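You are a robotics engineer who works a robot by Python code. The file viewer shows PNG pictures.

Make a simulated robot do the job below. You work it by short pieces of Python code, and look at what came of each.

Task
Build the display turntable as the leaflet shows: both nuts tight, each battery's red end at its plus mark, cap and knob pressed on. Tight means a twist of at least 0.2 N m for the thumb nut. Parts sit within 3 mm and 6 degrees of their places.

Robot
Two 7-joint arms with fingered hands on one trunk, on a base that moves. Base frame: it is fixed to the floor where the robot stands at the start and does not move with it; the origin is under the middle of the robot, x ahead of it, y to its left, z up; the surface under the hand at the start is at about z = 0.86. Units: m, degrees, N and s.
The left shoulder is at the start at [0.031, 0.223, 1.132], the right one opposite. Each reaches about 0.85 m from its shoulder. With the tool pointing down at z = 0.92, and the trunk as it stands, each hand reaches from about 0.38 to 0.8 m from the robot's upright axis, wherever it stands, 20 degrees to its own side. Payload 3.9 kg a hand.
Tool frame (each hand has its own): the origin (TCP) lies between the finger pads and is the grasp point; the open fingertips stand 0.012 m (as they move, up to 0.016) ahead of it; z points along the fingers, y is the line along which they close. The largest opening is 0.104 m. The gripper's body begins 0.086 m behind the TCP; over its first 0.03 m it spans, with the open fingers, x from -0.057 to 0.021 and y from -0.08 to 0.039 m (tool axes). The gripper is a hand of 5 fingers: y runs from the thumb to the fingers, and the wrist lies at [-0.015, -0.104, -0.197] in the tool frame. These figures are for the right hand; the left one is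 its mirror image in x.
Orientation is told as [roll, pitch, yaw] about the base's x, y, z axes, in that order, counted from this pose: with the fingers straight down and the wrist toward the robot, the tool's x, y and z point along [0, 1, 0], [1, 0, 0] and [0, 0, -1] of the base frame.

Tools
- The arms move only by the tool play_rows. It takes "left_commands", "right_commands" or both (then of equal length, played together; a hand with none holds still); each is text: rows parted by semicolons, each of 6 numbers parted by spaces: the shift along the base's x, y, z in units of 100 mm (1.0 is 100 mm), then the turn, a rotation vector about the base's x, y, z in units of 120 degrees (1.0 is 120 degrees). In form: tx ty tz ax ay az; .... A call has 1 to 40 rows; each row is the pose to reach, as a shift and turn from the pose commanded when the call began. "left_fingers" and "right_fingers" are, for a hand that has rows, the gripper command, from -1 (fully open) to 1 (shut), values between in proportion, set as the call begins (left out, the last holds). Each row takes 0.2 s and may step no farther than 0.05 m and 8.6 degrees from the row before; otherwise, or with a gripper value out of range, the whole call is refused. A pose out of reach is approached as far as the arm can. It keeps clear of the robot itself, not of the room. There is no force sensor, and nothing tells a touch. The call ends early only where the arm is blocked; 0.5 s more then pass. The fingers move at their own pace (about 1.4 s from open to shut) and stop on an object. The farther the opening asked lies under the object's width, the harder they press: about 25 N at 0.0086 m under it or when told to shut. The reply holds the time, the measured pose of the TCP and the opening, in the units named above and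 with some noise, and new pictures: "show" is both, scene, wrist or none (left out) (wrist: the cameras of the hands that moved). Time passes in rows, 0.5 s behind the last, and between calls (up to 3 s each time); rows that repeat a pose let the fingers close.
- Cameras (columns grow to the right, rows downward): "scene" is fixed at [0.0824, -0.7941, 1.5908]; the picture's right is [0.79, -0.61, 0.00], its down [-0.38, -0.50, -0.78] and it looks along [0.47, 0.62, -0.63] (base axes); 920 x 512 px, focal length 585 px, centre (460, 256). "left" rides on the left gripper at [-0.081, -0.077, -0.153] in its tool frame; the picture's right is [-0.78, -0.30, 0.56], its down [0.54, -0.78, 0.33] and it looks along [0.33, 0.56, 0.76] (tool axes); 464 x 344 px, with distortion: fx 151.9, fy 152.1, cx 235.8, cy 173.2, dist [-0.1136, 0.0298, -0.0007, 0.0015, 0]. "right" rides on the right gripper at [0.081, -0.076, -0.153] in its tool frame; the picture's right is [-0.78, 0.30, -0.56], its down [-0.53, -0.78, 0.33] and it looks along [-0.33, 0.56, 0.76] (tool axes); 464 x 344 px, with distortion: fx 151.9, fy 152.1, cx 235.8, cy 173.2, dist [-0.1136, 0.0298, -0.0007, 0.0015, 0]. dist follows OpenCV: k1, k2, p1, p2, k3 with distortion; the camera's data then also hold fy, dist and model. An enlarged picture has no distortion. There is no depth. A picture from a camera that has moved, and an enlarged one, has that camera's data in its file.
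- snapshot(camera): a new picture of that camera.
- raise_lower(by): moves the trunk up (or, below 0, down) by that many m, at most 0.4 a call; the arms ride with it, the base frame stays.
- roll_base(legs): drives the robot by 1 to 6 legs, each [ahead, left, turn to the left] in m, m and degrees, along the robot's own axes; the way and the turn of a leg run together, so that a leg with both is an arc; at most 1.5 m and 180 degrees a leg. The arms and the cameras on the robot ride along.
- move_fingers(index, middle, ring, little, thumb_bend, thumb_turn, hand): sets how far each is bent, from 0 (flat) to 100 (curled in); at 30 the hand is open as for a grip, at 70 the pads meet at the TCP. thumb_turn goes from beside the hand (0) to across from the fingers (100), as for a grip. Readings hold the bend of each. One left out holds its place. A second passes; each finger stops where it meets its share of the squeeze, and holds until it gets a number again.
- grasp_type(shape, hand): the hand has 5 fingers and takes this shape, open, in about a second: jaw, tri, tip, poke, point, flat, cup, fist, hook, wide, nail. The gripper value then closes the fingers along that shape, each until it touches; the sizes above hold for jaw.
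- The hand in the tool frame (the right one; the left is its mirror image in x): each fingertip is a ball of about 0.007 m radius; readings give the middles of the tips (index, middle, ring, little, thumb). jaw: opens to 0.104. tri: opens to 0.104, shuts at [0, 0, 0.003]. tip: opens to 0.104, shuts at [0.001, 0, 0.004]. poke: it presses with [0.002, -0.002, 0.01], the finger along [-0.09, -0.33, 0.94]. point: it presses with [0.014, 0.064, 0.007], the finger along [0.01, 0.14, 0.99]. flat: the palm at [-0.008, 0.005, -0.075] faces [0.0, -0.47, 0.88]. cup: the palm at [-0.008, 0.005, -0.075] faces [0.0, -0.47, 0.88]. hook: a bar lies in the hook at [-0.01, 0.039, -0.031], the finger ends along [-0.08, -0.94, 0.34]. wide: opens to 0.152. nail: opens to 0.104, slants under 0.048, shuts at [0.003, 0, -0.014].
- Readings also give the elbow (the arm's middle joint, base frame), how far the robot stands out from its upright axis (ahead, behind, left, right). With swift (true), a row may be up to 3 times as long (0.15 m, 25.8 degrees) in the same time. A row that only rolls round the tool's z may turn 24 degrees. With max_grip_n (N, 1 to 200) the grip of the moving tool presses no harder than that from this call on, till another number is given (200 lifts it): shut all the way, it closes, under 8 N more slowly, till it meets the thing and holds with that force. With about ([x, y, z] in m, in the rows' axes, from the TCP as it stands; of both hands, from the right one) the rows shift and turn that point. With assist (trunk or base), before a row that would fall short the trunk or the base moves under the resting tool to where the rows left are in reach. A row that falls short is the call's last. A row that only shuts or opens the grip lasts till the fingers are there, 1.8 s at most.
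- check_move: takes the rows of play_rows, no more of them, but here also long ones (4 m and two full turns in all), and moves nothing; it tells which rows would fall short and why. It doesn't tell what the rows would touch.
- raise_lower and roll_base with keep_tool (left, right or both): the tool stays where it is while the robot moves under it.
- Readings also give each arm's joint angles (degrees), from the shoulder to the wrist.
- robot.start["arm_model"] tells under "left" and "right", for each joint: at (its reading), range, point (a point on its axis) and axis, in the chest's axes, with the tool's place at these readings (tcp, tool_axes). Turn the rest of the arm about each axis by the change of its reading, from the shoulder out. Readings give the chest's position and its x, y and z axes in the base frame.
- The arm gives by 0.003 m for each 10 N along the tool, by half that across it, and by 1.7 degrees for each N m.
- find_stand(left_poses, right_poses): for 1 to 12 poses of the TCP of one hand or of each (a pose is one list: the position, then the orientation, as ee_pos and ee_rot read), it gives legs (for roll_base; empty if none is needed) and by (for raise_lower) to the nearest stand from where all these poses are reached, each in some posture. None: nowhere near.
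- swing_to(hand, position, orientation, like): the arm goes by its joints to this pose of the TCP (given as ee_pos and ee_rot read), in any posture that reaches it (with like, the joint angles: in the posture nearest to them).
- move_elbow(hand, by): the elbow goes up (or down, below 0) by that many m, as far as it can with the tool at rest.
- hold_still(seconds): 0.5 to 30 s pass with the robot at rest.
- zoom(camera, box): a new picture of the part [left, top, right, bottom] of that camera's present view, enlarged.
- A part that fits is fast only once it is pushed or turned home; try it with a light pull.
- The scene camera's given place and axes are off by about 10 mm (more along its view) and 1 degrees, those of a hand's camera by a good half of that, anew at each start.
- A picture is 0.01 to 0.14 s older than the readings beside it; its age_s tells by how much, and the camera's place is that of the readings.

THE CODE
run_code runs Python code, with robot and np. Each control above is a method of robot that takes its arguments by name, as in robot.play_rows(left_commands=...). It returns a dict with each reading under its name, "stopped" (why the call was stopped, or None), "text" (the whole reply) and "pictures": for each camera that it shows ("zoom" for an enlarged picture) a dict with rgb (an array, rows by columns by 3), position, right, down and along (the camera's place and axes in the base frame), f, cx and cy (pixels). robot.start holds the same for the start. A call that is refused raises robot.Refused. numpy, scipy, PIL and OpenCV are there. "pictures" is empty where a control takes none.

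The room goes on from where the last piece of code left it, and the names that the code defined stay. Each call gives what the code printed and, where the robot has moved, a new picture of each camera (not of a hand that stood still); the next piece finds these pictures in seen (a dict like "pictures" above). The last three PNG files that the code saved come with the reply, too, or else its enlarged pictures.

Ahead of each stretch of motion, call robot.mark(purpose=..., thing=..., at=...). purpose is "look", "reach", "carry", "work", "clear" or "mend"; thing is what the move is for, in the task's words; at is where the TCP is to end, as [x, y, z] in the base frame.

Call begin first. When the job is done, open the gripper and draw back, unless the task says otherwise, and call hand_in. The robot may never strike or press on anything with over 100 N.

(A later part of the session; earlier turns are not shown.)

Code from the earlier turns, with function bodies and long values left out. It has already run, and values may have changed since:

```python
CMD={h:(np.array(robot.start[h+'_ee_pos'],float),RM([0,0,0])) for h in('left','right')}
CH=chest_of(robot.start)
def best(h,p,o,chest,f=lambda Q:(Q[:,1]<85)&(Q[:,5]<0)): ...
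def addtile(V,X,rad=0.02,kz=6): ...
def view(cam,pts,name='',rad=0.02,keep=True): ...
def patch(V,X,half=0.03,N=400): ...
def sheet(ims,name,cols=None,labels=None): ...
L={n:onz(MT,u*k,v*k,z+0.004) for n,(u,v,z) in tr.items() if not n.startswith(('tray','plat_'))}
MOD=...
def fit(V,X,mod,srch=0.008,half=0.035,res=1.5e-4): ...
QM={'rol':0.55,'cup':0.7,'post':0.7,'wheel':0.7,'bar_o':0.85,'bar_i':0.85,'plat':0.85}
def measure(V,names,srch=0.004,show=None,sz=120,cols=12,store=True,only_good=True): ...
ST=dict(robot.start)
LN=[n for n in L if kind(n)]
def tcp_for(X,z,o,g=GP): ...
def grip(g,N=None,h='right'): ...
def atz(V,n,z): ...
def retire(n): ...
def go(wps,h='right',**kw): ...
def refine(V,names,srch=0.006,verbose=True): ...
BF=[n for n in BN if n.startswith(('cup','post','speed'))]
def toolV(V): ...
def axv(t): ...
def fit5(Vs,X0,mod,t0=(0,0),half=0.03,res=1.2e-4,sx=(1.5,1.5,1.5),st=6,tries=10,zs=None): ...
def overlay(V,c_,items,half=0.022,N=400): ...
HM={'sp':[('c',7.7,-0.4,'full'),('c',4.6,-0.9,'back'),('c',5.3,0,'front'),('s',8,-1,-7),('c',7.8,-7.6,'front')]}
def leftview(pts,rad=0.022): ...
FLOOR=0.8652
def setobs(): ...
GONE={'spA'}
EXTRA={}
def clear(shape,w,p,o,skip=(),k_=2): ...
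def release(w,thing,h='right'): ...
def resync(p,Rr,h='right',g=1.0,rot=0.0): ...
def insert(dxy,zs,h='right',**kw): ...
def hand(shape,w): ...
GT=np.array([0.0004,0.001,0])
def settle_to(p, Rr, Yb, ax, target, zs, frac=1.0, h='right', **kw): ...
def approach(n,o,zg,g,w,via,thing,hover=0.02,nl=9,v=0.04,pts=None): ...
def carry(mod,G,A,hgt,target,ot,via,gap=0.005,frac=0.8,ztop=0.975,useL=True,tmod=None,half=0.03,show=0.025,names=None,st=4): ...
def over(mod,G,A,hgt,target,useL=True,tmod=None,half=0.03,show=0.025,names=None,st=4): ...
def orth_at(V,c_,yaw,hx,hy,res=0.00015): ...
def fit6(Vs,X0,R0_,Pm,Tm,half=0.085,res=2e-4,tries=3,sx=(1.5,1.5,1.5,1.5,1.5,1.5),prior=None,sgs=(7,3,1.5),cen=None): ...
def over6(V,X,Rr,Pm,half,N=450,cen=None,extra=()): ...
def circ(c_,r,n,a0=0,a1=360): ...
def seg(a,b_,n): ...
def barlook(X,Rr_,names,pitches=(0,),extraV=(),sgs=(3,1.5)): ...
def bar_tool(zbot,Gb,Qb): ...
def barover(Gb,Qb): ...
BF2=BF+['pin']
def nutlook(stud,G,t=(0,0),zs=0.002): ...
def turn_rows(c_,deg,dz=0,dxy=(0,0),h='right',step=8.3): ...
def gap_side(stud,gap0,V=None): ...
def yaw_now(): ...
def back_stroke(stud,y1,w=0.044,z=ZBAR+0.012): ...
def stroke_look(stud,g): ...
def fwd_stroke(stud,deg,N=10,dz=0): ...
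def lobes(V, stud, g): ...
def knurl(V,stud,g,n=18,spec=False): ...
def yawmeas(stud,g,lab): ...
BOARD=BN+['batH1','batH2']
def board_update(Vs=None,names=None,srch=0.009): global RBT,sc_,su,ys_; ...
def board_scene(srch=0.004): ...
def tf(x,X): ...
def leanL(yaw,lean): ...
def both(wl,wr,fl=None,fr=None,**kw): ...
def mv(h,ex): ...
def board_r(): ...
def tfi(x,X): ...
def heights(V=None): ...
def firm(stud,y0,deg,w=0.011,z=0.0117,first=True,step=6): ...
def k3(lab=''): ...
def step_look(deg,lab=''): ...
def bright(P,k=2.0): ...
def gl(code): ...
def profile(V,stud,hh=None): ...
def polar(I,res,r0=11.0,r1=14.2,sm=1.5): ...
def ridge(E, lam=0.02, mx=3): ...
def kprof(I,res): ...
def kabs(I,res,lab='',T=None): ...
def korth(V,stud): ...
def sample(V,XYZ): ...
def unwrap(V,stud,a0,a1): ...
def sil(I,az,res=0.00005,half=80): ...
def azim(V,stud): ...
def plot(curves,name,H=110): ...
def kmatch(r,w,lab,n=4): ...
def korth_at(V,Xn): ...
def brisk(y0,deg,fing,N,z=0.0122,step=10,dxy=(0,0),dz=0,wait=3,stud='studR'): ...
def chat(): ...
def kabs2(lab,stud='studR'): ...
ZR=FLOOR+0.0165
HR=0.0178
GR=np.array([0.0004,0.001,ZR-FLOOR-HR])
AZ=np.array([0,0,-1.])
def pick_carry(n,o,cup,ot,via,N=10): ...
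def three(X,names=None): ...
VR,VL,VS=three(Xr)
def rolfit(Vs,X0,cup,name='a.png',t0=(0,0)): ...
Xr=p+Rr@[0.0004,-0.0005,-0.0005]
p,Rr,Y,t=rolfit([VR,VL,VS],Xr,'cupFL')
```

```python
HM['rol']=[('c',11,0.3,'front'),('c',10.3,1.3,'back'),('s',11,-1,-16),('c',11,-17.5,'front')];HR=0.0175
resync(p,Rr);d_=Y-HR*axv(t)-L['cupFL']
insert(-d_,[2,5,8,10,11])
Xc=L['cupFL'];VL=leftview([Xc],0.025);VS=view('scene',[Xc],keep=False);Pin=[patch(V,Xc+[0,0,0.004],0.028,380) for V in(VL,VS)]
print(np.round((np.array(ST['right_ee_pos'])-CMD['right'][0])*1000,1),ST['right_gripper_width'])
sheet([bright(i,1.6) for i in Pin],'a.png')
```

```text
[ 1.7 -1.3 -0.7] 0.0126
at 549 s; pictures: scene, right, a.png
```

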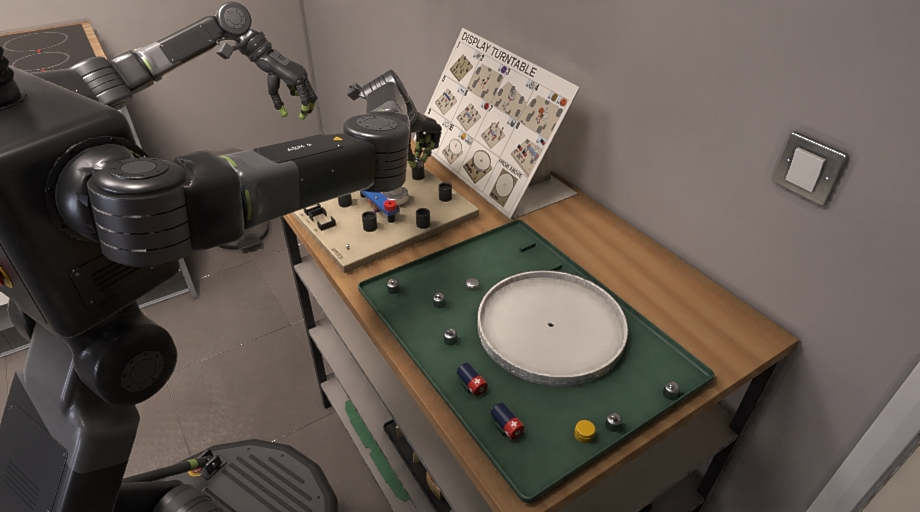

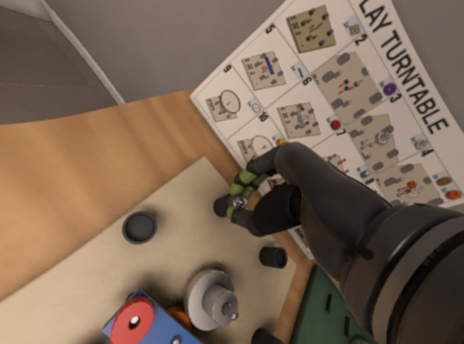

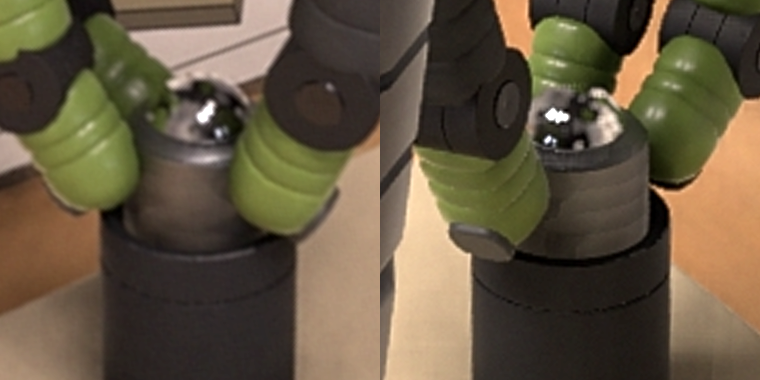

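```python
Vq=view('right',[L['studL'],L['studR']],keep=False);refine(Vq,BF2,verbose=False);cv=[kmatch(*sil(korth(Vq,'studL'),azim(Vq,'studL')[0],half=95),'L')];plot(cv,'b.png')
MOD['cupr']=[('s',15,0,-30),('c',15,-32,'front'),('c',13.2,0,'front'),('c',11,9.8,'front'),('s',11,8,2)];QM['cupr']=0.62
def filled(cup):
    n='cupr'+cup[3:];L[n]=L[cup].copy();BOARD.append(n);BF2[BF2.index(cup)]=n
    if cup in BF:BF[BF.index(cup)]=n
    if cup in LN:LN[LN.index(cup)]=n
    x,y,z=L[cup];EXTRA[n]=[(x,y,.011,z+.011),(x,y,.007,z+.017)];setobs()
for y in (0,10,20,30,40):
    p_=tcp_for(L['rolE'],ZR,[0,0,y],GT);print(y,clear('tri',0.031,p_,[0,0,y],['rolE'],2),best('right',p_,[0,0,y],CH)[0])
release(0.031,'ball roller');filled('cupFL')
VL=leftview([Xc],0.025);VS=view('scene',[Xc],keep=False);Pin=[overlay(V,Xc+[0,0,0.004],[(Xc,MOD['cupr'],(0,0))],half=0.028,N=380) for V in(VL,VS)]
sheet(Pin,'a.png')
```

```text
too few ['cupFR']
L cover 128 [(261.5, 0.64), (201.0, 0.61), (0.0, 0.6), (19.5, 0.58)]
0 [(0.4, 'knob'), (7.3, 'rim')] 49.9
10 [(3.8, 'knob'), (7.9, 'rim')] 49.8
20 [(4.0, 'rim'), (8.1, 'knob')] 44.3
30 [(0.5, 'rim'), (12.7, 'knob')] 37.1
40 [(-2.3, 'rim'), (17.3, 'knob')] 28.6
at 550 s; pictures: scene, right, b.png, a.png
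```

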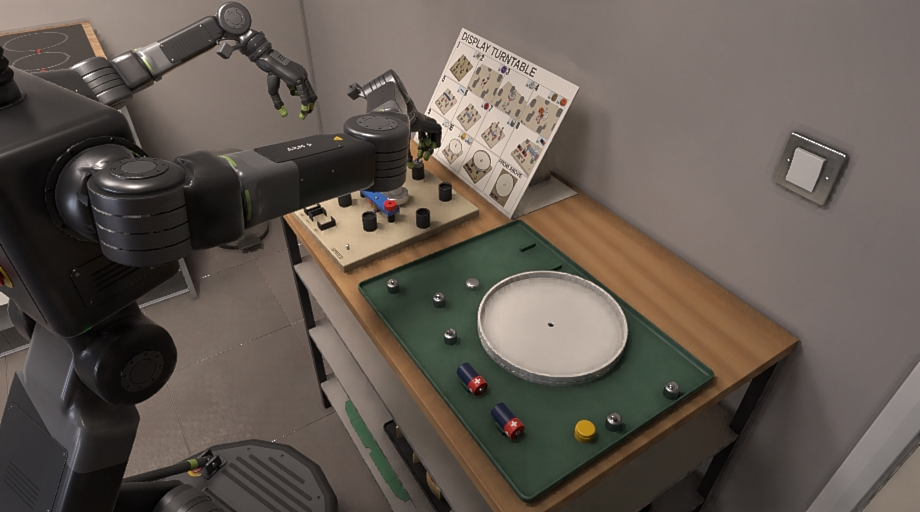

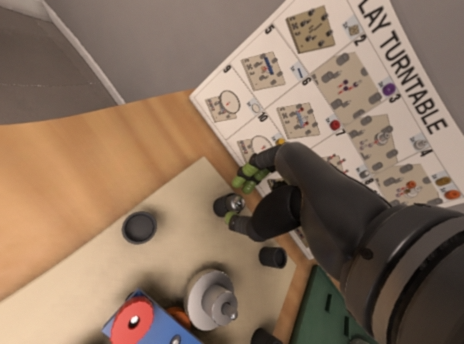

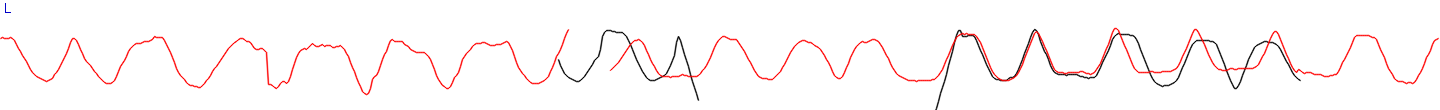

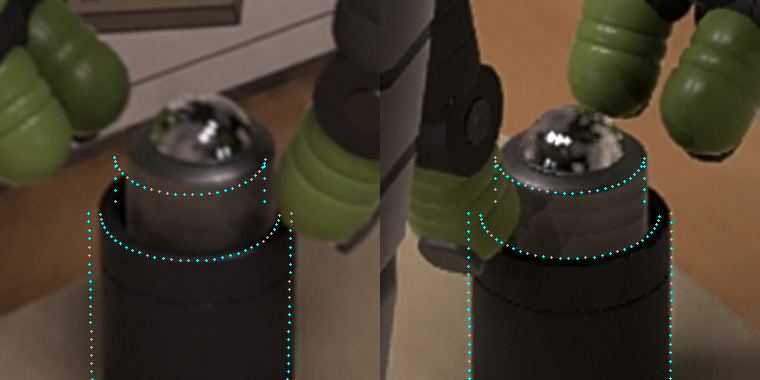

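```python
def to_roller(n,o,w,via):
    p0,Rc=CMD['right']
    V=approach(n,o,ZR,GT,w,[(np.r_[p0[:2],0.98],Rc)]+via,'ball roller',hover=0.022,nl=7)
    X_=L[n];f=fit(V,X_,MOD['rol'],0.003);print('own fit q %.2f'%f['q'],'off map',np.round((atz(V,f['n'],X_[2])-X_)*1000,1),list(V['obs']))
    sheet([overlay(V,X_,[(X_,MOD['rol'],(0,0))],half=0.05,N=500)],'a.png');return V
V=to_roller('rolE',[0,0,15],0.031,[([0.62,-0.2,0.99],[0,0,17])])
```

```text
cam [ 0.5637 -0.5219  0.9048] [-0.1 -0.3 14.8] - cmd [ 0.7 -0.9  1.1] n 3
rolE in tool [ 1.5  0.5 21.9] seen True w 0.0314 q [81.9, 100.6, -105.7, 71.2, 126.7, -36.1, -43.5]
own fit q 0.65 off map [ 0.  -0.1  0. ] ['rolE', 'knob', 'plat']
at 556 s; pictures: scene, right, a.png
```

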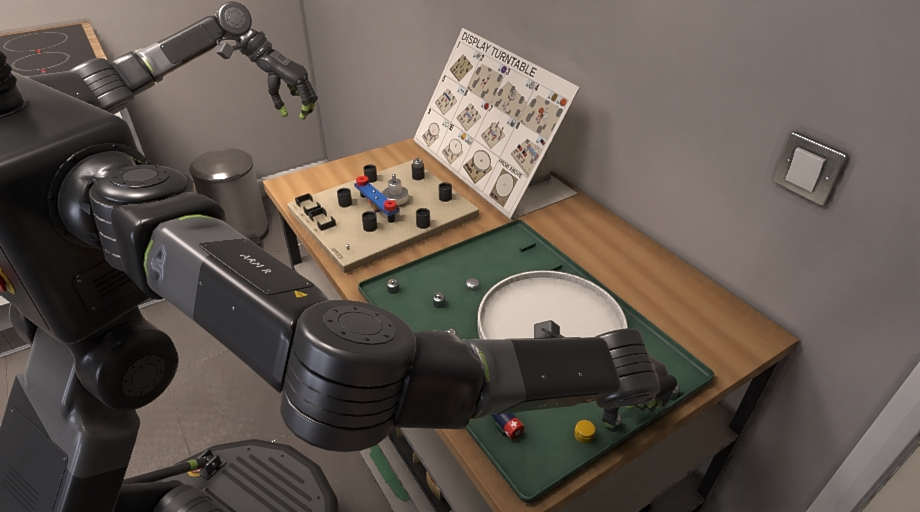

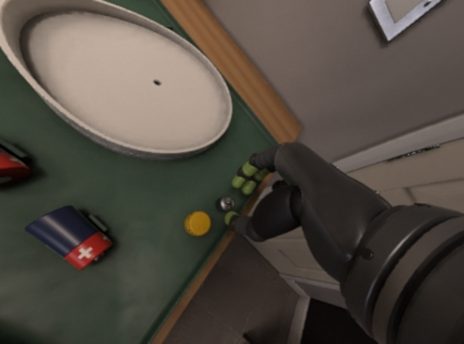

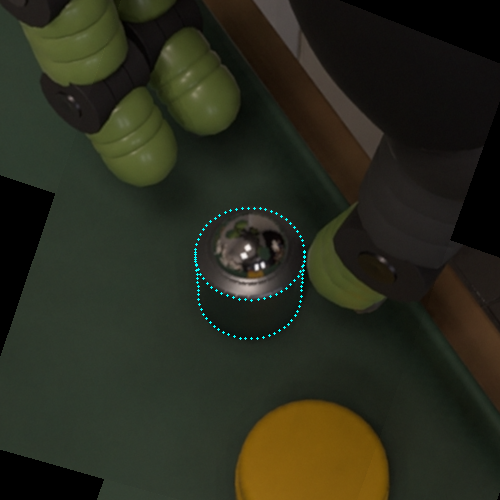

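```python
VB1=V
for x in (0.425,0.455):
    for y in np.arange(-0.47,-0.31,0.025): addtile(VB1,[x,y,0.885],0.02)
def BN_(): return [n for n in BF2 if not n.startswith('post')]
def pick_carry(n,o,cup,ot,via,N=10):
    go([(tcp_for(L[n],ZR,o,GT),o)],vend=0.005)
    grip(1,N);w1=ST['right_gripper_width'];print('w',w1,'chatter',chat());assert 0.011<w1<0.026
    retire(n);GONE.add(n);setobs()
    tp=tcp_for(L[cup],L[cup][2]+0.006+ZR-FLOOR,ot,np.array([-0.0005,0,0]));robot.mark(purpose='carry',thing='ball roller',at=(tp-[0,0,0.011]).tolist())
    p0=CMD['right'][0]
    go([(np.r_[p0[:2],0.95],o)]+via+[(np.r_[tp[:2],0.982],ot),(tp,ot)],vend=0.005,blend=0.03,acc=0.011)
    print('w',ST['right_gripper_width'],ST['right_joint angles'])
    return look_rol(cup)
def look_rol(cup,use='RLS'):
    global VR,VL,VS
    p,Rr=CMD['right'];VR,VL,VS=three(p,BF2)
    if len(VR['obs'])>=2:p,Rr=toolV(VR);resync(p,Rr)
    Vs=[V for V,c in zip((VR,VL,VS),'RLS') if c in use]
    return rolfit(Vs,p+Rr@[-0.0005,0,-0.001],cup)
p,Rr,Y,t=pick_carry('rolE',[0,0,15],'cupFR',[0,0,25],[([0.62,-0.2,0.985],[0,0,20])])
```

```text
w 0.0154 chatter 0.9
w 0.0156 [81.9, 32.9, -89.8, 72.9, 58.3, -54.6, 45.4]
right n 4 med 0.15 max 1.37 d [-0.1 -1.9 -0.8] [-0.27  0.   -0.09]
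left n 6 med 0.13 max 0.17 d [ 0.2 -0.2 -0. ] [-0.28 -0.09  0.13]
too few ['speed']
q 0.44 tilt [ 3.6 -1.1] tool [-0.7  2.1 -0. ] foot-cup [0.1 2.6 4.2]
at 565 s; pictures: scene, right, a.png
```

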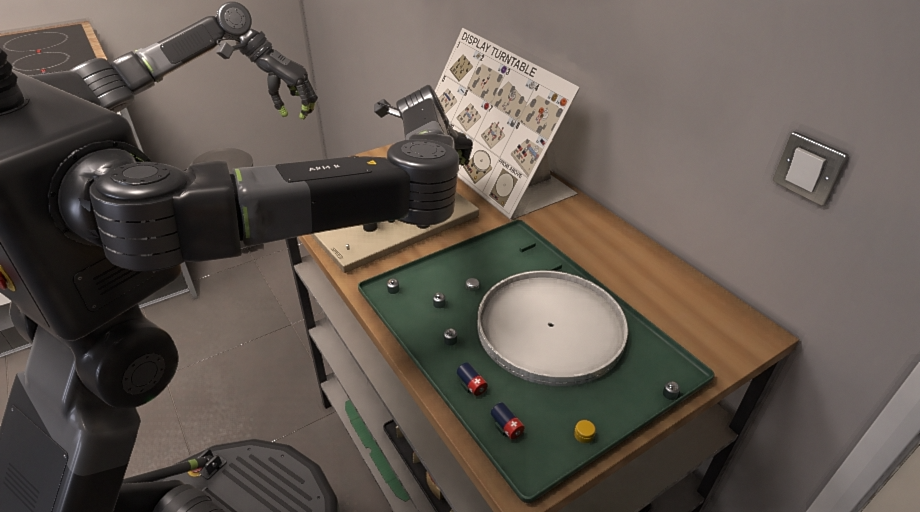

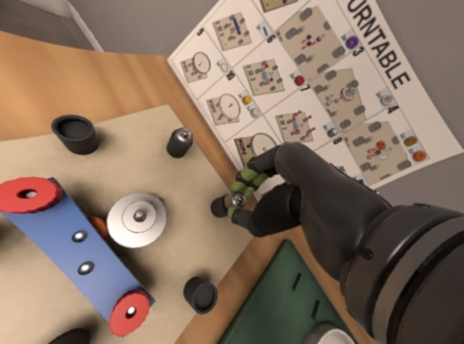

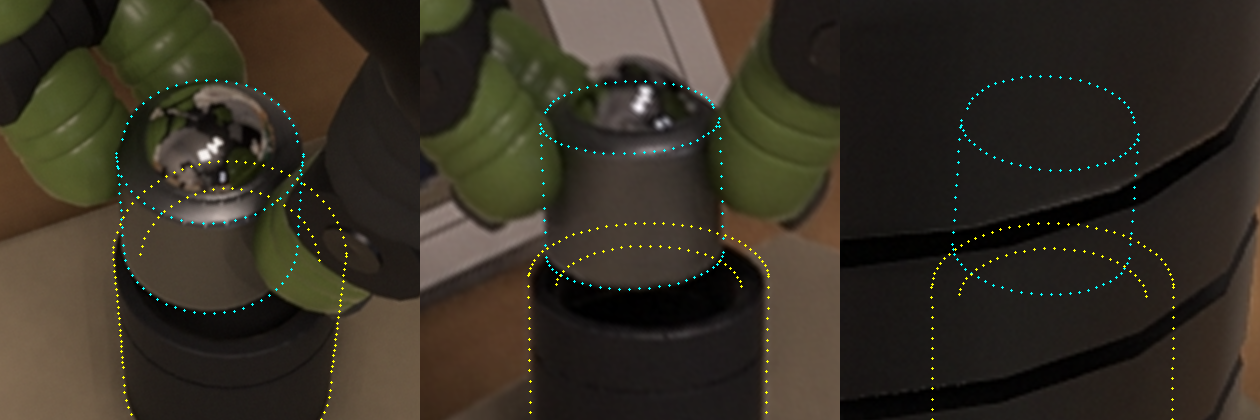

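```python
p,Rr,Y,t=rolfit([VR,VL],Y,'cupFR','b.png',t)
def set_roller(cup,Y,t,p,Rr,w=0.031,depth=5.0):
    foot=Y-HR*axv(t);h_=(foot[2]-L[cup][2])*1000;assert 1<h_<10 and np.linalg.norm((foot-L[cup])[:2])<0.006
    settle_to(p,Rr,foot,axv(t),L[cup],[max(h_-4,0.5),h_-1.5,h_+1.5,h_+depth-1,h_+depth],0.5)
    Xc=L[cup];VR=view('right',[Xc],keep=False);refine(VR,BF2,verbose=False);VL=leftview([Xc],0.025);refine(VL,BF2,verbose=False)
    Y2,t2,q=fit5([VR,VL],Xc+[0,0,HR-depth/1000],[m for m in HM['rol'][:2]]+[('s',11,-1,-10)],(0,0),tries=3,zs=0.002,st=2,sx=(.5,.5,1))
    dep=(Xc[2]-(Y2[2]-HR))*1000;print('in cup: depth %.1f'%dep,'off',np.round((Y2-Xc)[:2]*1000,1),'tilt',np.round(t2,1),'q %.2f'%q)
    Ps=[bright(patch(V,Xc+[0,0,0.004],0.028,380),1.6) for V in(VR,VL)]
    if dep>2.5:
        release(w,'ball roller');filled(cup)
        VR=view('right',[Xc],keep=False);refine(VR,BF2,verbose=False);VL=leftview([Xc],0.025);refine(VL,BF2,verbose=False)
        Ps+=[overlay(V,Xc+[0,0,0.004],[(Xc,MOD['cupr'],(0,0))],half=0.028,N=380) for V in(VR,VL)]
    sheet(Ps,'a.png')
set_roller('cupFR',Y,t,p,Rr)
```

```text
q 0.65 tilt [ 3.  -0.4] tool [-0.5  2.  -0.2] foot-cup [0.1 2.5 4.4]
in cup: depth 4.7 off [0.1 0.2] tilt [2.1 1. ] q 0.52
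at 567 s; pictures: scene, right, b.png, a.png
```

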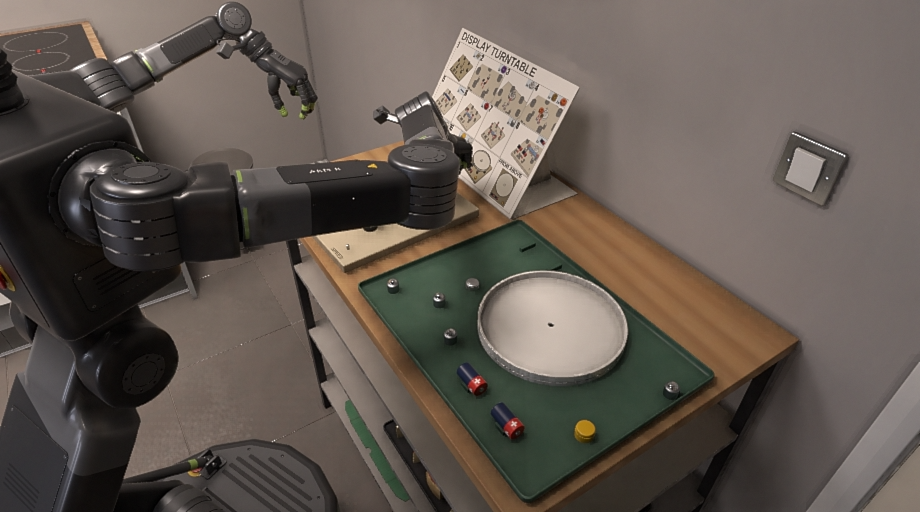

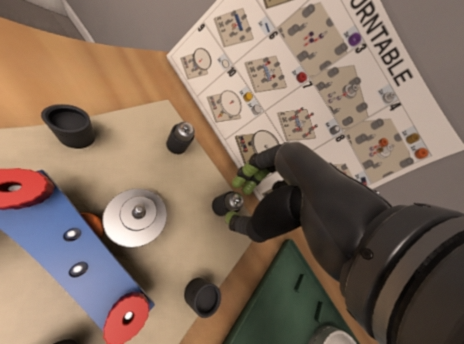

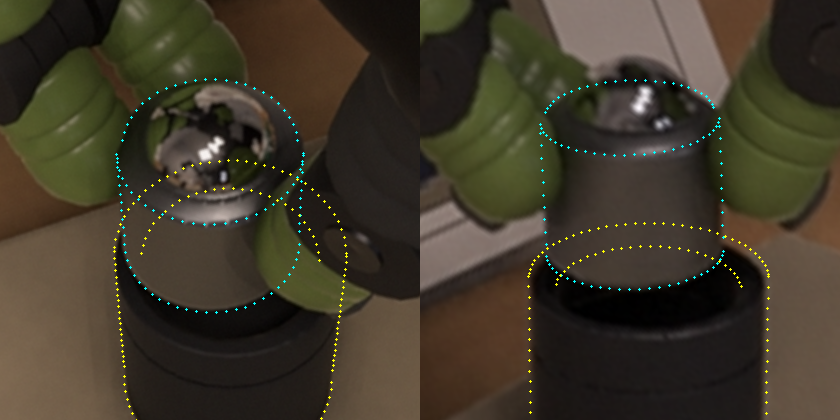

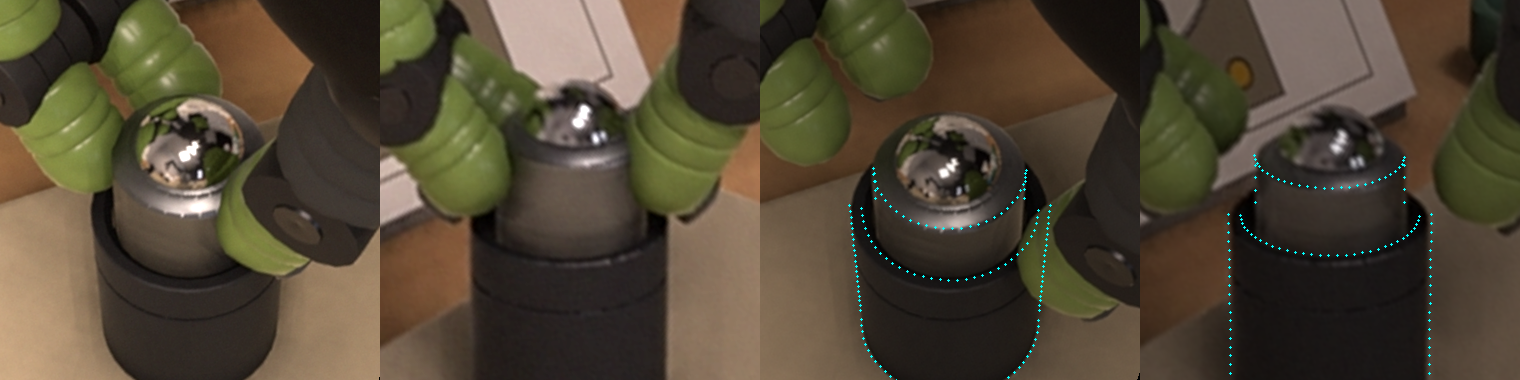

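```python
res_=[]
for y in (-4,0,4,8,12):
    p_=tcp_for(L['rolF'],ZR,[0,0,y],GT);c_=min(clear('tri',w_,p_,[0,0,y],['rolF'],1)[0] for w_ in(0.03,0.016));m_=best('right',p_,[0,0,y],CH)[0];print(y,c_,m_);res_.append((c_[0] if m_>5 else -9,y))
yF=max(res_)[1]
V=to_roller('rolF',[0,0,yF],0.030,[([0.66,-0.2,0.985],[0,0,12])])
```

```text
-4 (-1.4, 'rim') 22.1
0 (-0.4, 'rim') 18.8
4 (0.6, 'rim') 14.8
8 (1.5, 'rim') 9.8
12 (0.0, 'rim') 2.9
cam [ 0.6777 -0.5353  0.9039] [ 0.1 -0.3  8.1] - cmd [ 0.9 -1.   0.2] n 2
rolF in tool [ 1.5  0.2 21. ] seen True w 0.0303 q [66.9, 75.7, -86.7, 33.9, 130.5, -44.6, -46.2]
own fit q 0.70 off map [-0. -0.  0.] ['rolF', 'plat']
at 573 s; pictures: scene, right, a.png
```

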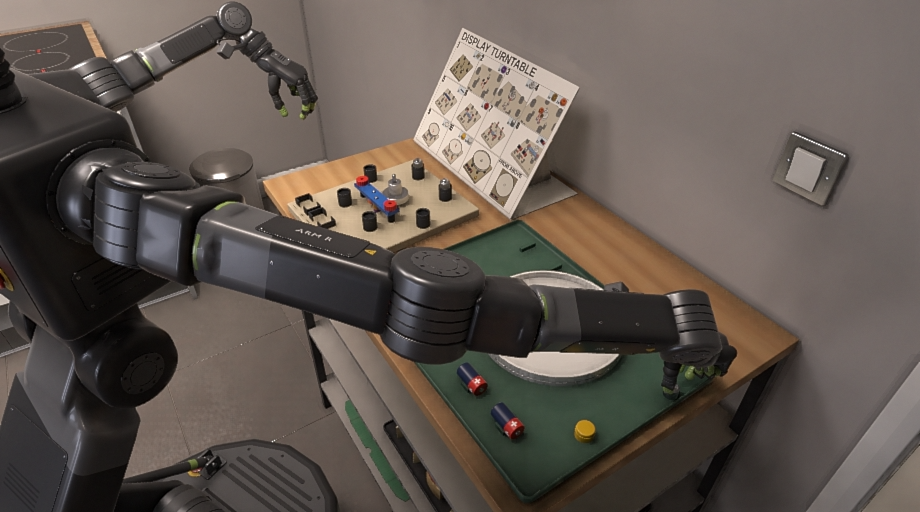

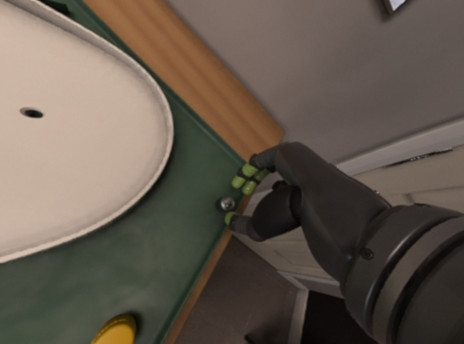

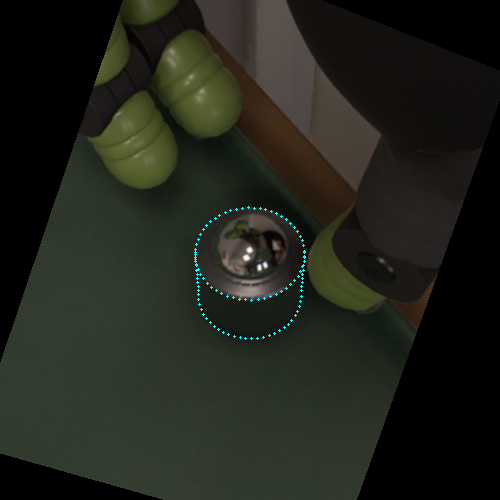

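```python
VPL=[V];
def look_rol(cup,use='RL'):
    global VR,VL,VS
    p,Rr=CMD['right'];VR=view('right',[p],keep=False);refine(VR,BF2,0.006);VL=leftview([p],0.025);refine(VL,BF2);VS=view('scene',[p],keep=False)
    if len(VR['obs'])>=2:p,Rr=toolV(VR);resync(p,Rr)
    return rolfit([V for V,c in zip((VR,VL,VS),'RLS') if c in use],p+Rr@[-0.0005,0.001,-0.0005],cup)
p,Rr,Y,t=pick_carry('rolF',[0,0,yF],'cupR',[0,0,30],[([0.64,-0.3,0.975],[0,0,18])])
```

```text
w 0.0159 chatter 0.4
w 0.0135 [80.2, 49.8, -90.4, 102.0, 51.8, -57.6, 53.4]
right n 7 med 0.10 max 0.17 d [ 0.6 -0.6 -0. ] [-0.   -0.16 -0.04]
left n 6 med 0.12 max 0.20 d [ 0.6 -0.1  0. ] [-0.24 -0.14  0.1 ]
q 0.57 tilt [-1.   1.3] tool [0.4 1.6 0. ] foot-cup [1.6 1.4 5.6]
at 580 s; pictures: scene, right, a.png
```

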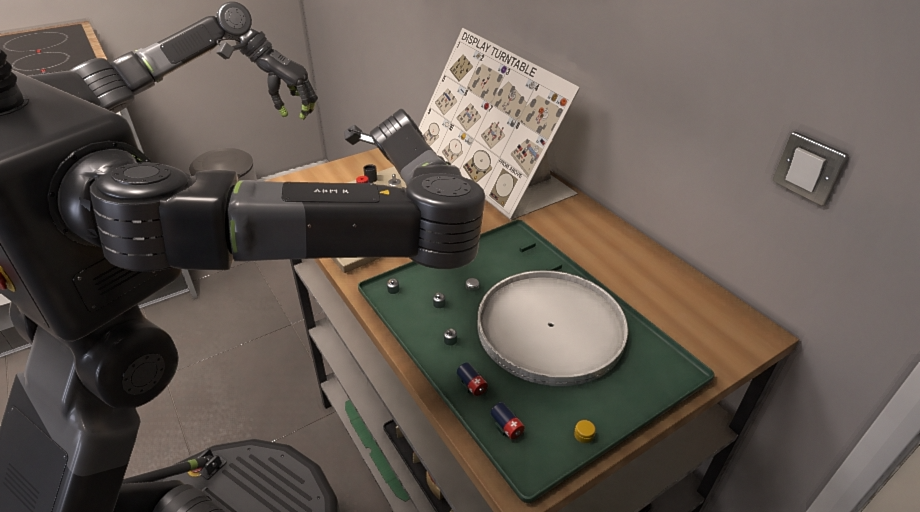

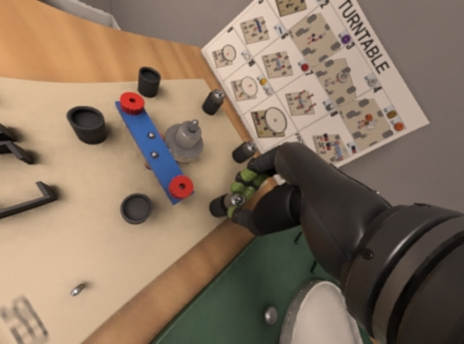

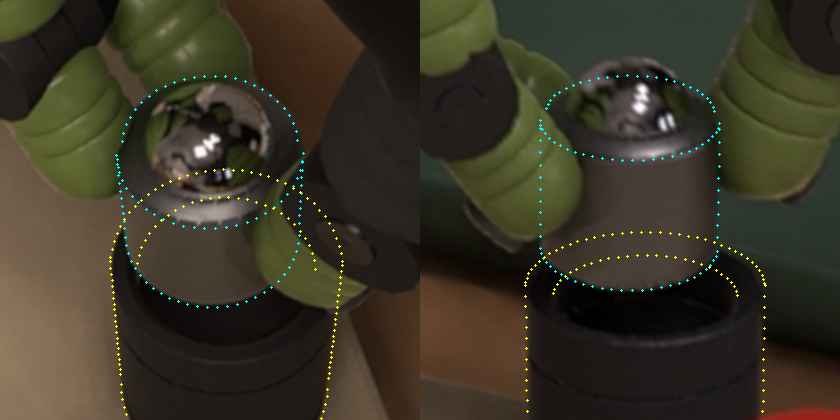

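```python
set_roller('cupR',Y,t,p,Rr)
import shutil;shutil.copy('a.png','b.png')
assert 'cuprR' in BF2
V=to_roller('rolC',[0,0,70],0.033,[([0.54,-0.1,0.98],[0,0,50])])
```

```text
in cup: depth 6.5 off [-0.2 -0.6] tilt [-3.1 -6. ] q 0.48
cam [ 0.4696 -0.2495  0.9029] [-0.  -0.3 69.9] - cmd [-1.4 -1.7 -0.8] n 4
rolC in tool [-0.3  3.  19.8] seen True w 0.0314 q [76.6, 99.0, -99.7, 110.2, 117.6, -41.1, -58.2]
own fit q 0.78 off map [ 0.1 -0.   0. ] ['rolC', 'rolA', 'plat', 'speed']
at 587 s; pictures: scene, right, b.png, a.png
```

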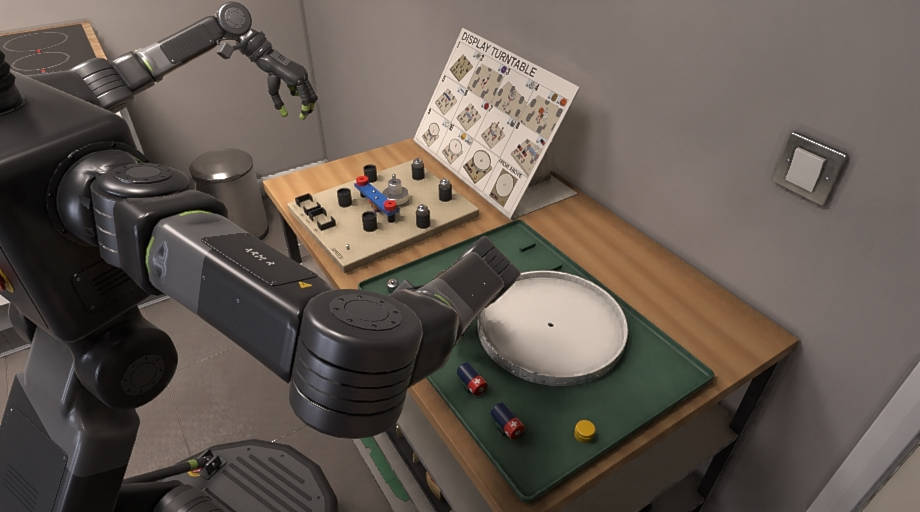

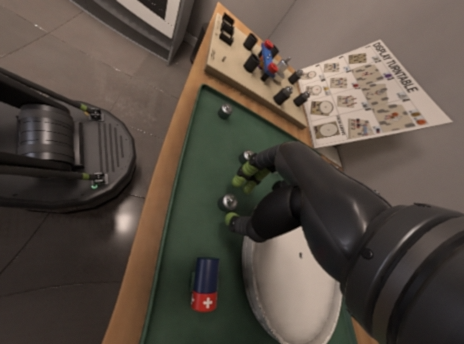

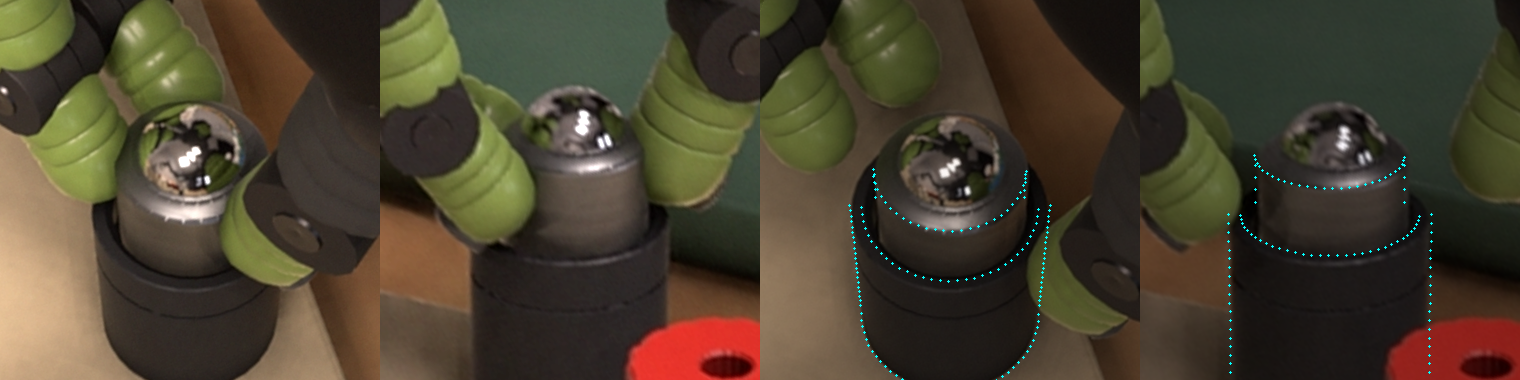

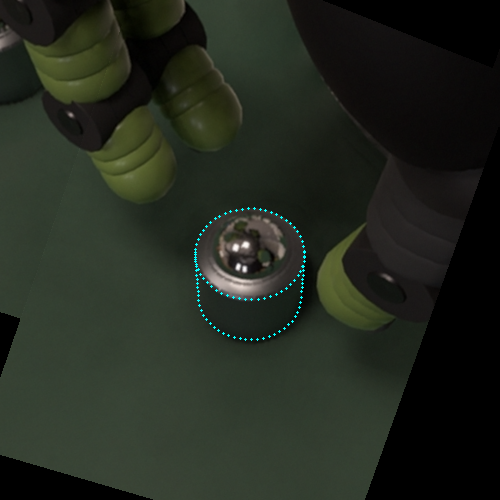

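```python
VB2=V
for x in (0.425,0.445,0.465):
    for y in np.arange(-0.39,-0.30,0.02): addtile(VB2,[x,y,0.885],0.015)
p,Rr,Y,t=pick_carry('rolC',[0,0,70],'cupL',[0,0,50],[([0.53,0.0,0.985],[0,0,60])])
```

```text
w 0.0123 chatter -2.2
w 0.0126 [82.3, 15.5, -91.2, 68.3, 65.1, -50.2, 30.9]
right n 3 med 0.03 max 0.06 d [-0.3 -1.  -0.2] [ 0.06 -0.16  0.07]
left n 4 med 0.07 max 0.12 d [0.5 0.9 0. ] [-0.17 -0.12  0.12]
q 0.67 tilt [ 1.8 -0.1] tool [0.5 0.5 0.2] foot-cup [-0.6  2.6  5.9]
at 595 s; pictures: scene, right, a.png
```

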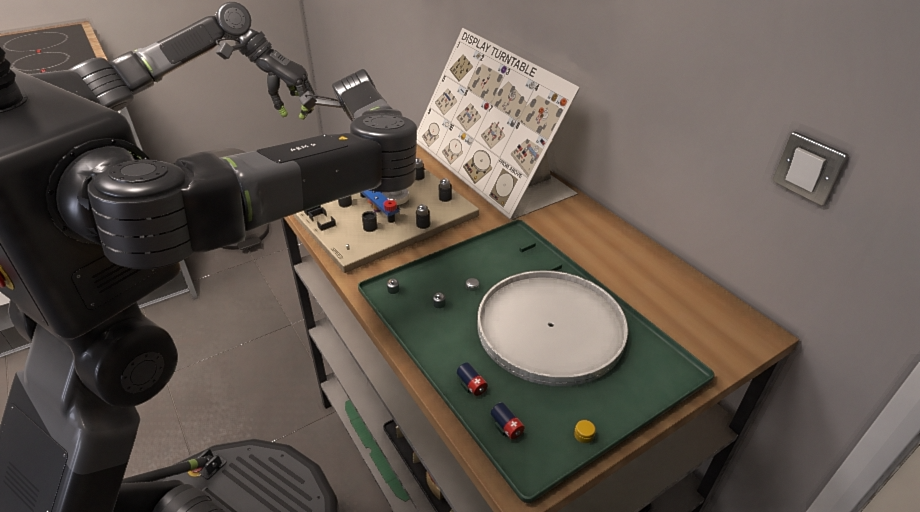

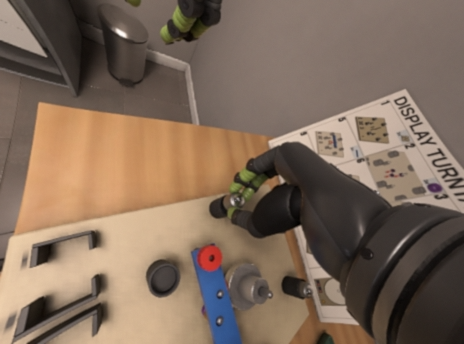

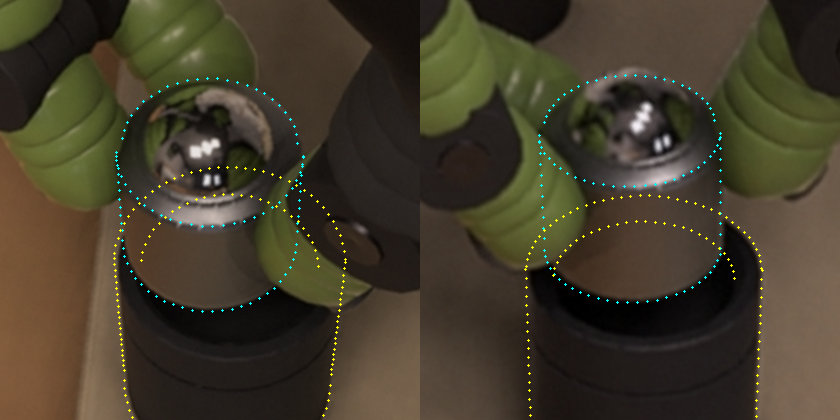

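```python
VH2=VR
for x in (0.42,0.45,0.475):
    for y in np.arange(0.15,0.29,0.025): addtile(VH2,[x,y,0.89],0.015)
set_roller('cupL',Y,t,p,Rr);shutil.copy('a.png','b.png');assert 'cuprL' in BF2
V=to_roller('rolB',[0,0,75],0.033,[([0.54,0.0,0.985],[0,0,65])])
```

```text
in cup: depth 6.2 off [ 0.4 -0.1] tilt [2.9 2.9] q 0.65
cam [ 0.5063 -0.1651  0.9024] [ 0.2 -0.  74.6] - cmd [ 0.  -0.6 -1.3] n 6
rolB in tool [ 0.5  1.6 19.3] seen True w 0.032 q [69.5, 84.5, -89.6, 107.5, 108.8, -41.1, -45.9]
own fit q 0.76 off map [ 0.4 -0.1  0. ] ['rolB', 'rolA', 'plat', 'cuprR', 'speed', 'cupNR']
at 602 s; pictures: scene, right, b.png, a.png
```

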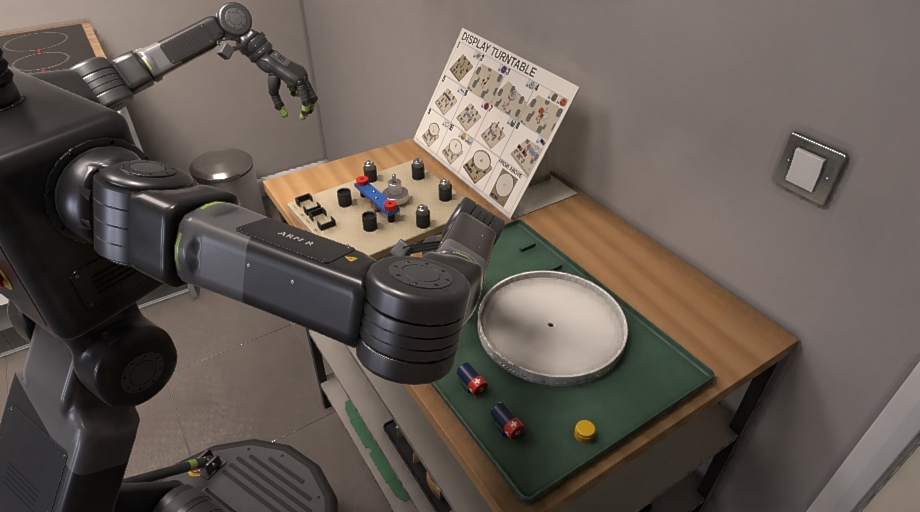

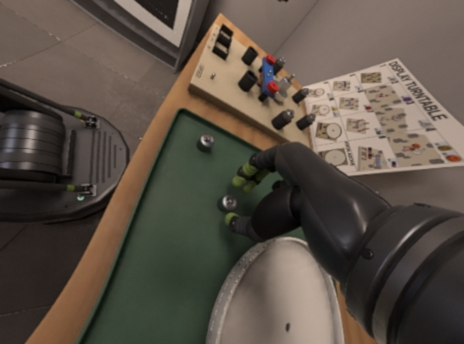

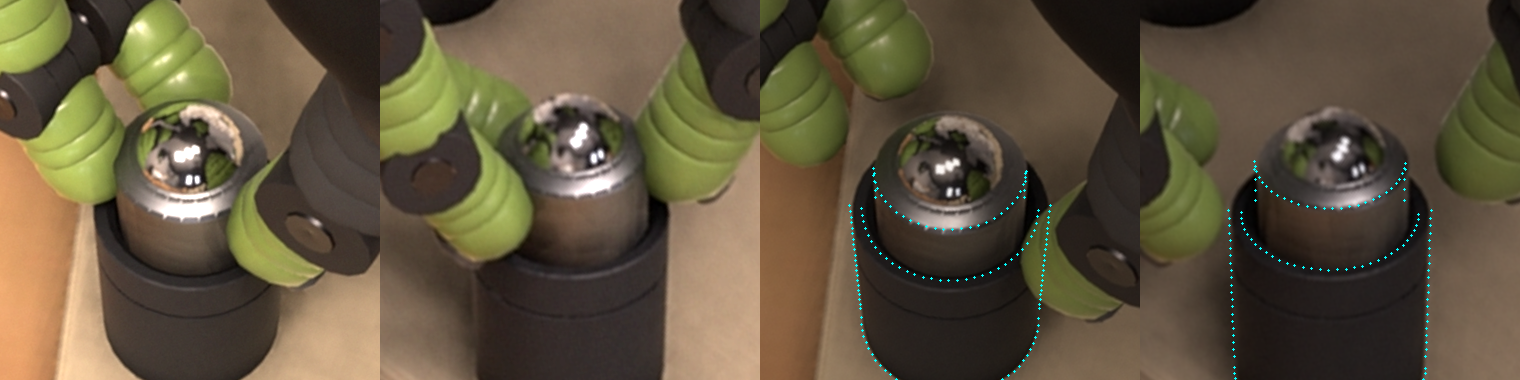

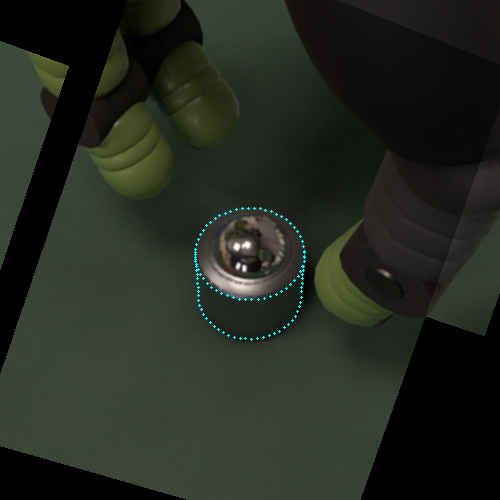

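```python
p,Rr,Y,t=pick_carry('rolB',[0,0,75],'cupNL',[0,0,70],[([0.50,0.03,0.975],[0,0,72])])
```

```text
w 0.0112 chatter -2.2
w 0.0117 [80.7, 30.2, -91.3, 94.4, 68.6, -48.7, 20.2]
right n 4 med 0.09 max 0.14 d [ 0.8 -0.9 -0.1] [ 0.01 -0.07  0.08]
left n 5 med 0.08 max 0.21 d [0.8 1.6 0.3] [-0.1  -0.12  0.04]
q 0.60 tilt [0.3 1.1] tool [-0.9  0.2  0.8] foot-cup [0.9 0.1 5.4]
at 609 s; pictures: scene, right, a.png
```

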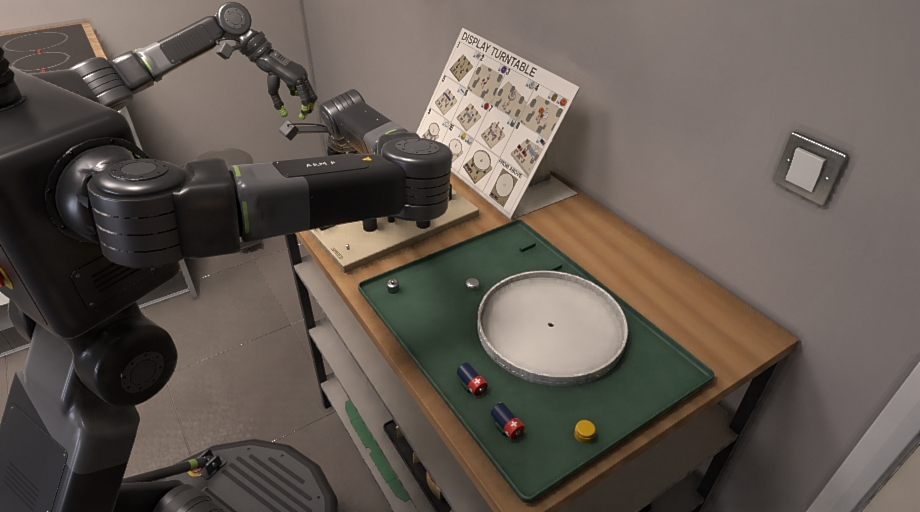

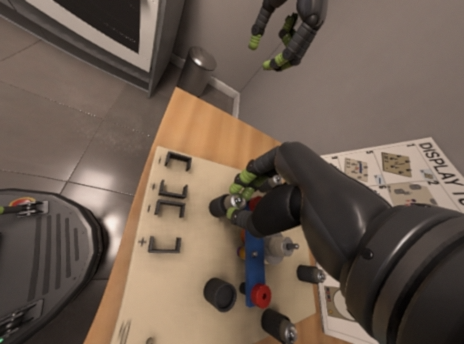

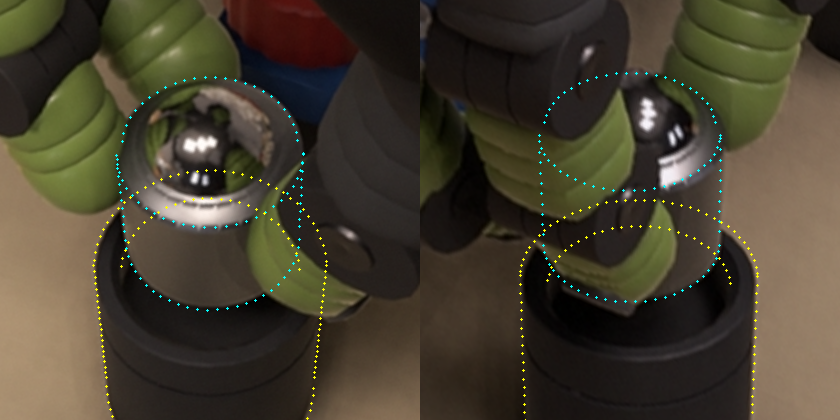

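```python
VH3=VR
for x in (0.41,0.43,0.45,0.47):
    for y in np.arange(0.11,0.29,0.02): addtile(VH3,[x,y,0.89],0.015)
set_roller('cupNL',Y,t,p,Rr);shutil.copy('a.png','b.png');assert 'cuprNL' in BF2
V=to_roller('rolA',[0,0,75],0.031,[([0.485,0.04,0.98],[0,0,72])])
p_=tcp_for(L['rolA'],ZR,[0,0,75],GT);print(clear('tri',0.031,p_,[0,0,75],['rolA']))
```

```text
in cup: depth 5.1 off [-0.1  0.4] tilt [1.5 0.9] q 0.55
cam [ 0.4591 -0.0853  0.9031] [-0.3  0.1 74.7] - cmd [-0.6 -0.9 -0.6] n 5
rolA in tool [ 0.2  2.  19.8] seen True w 0.0307 q [71.5, 79.3, -92.5, 120.8, 86.1, -37.5, -17.3]
own fit q 0.77 off map [0.2 0.2 0. ] ['rolA', 'speed', 'cap', 'cupNR', 'cuprNL']
[(6.5, 'rim'), (88.5, 'speed')]
at 616 s; pictures: scene, right, b.png, a.png
```

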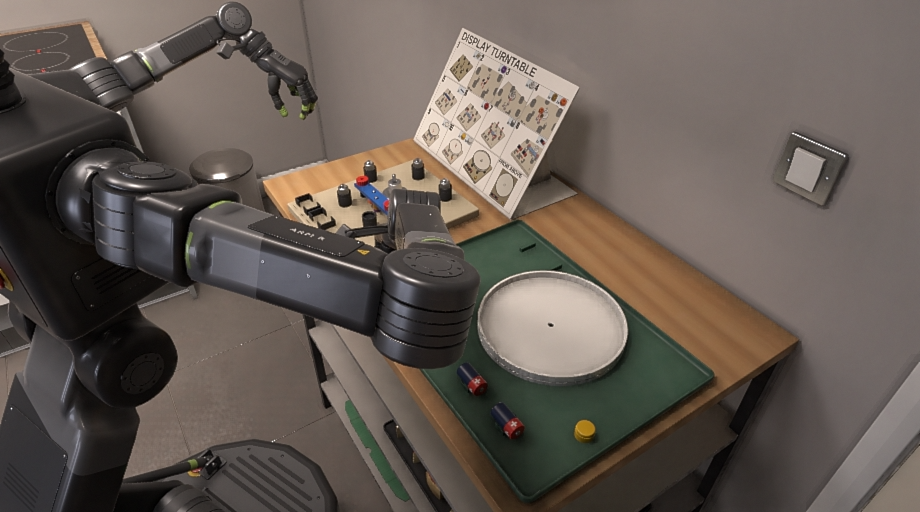

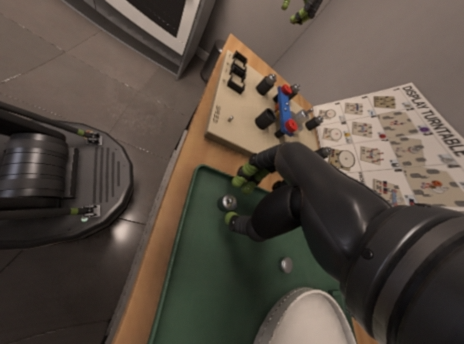

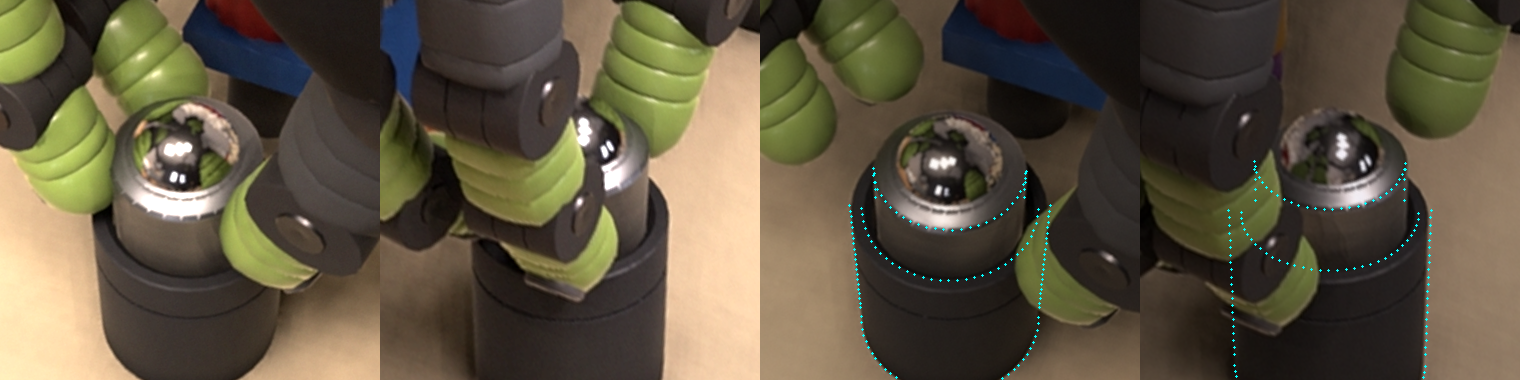

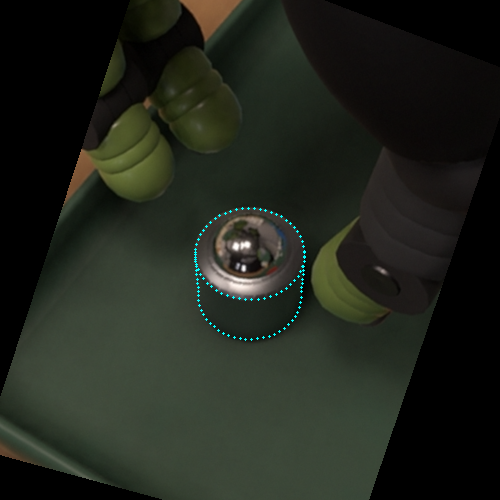

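```python
VCAP=V
p,Rr,Y,t=pick_carry('rolA',[0,0,75],'cupNR',[0,0,65],[])
VH4=VR
for x in (0.41,0.43,0.45,0.47):
    for y in np.arange(0.11,0.29,0.025): addtile(VH4,[x,y,0.89],0.015)
```

```text
w 0.0141 chatter -0.1
w 0.0128 [80.8, 48.5, -91.9, 109.4, 66.6, -48.1, 22.8]
right n 4 med 0.09 max 0.12 d [-0.2 -0.3 -0.1] [ 0.18  0.06 -0.05]
left n 6 med 0.07 max 0.23 d [1.  1.  0.5] [-0.11 -0.13  0.05]
q 0.60 tilt [ 3.1 -0.1] tool [-1.1  0.8 -0.9] foot-cup [-0.   1.8  6. ]
at 622 s; pictures: scene, right, a.png
```

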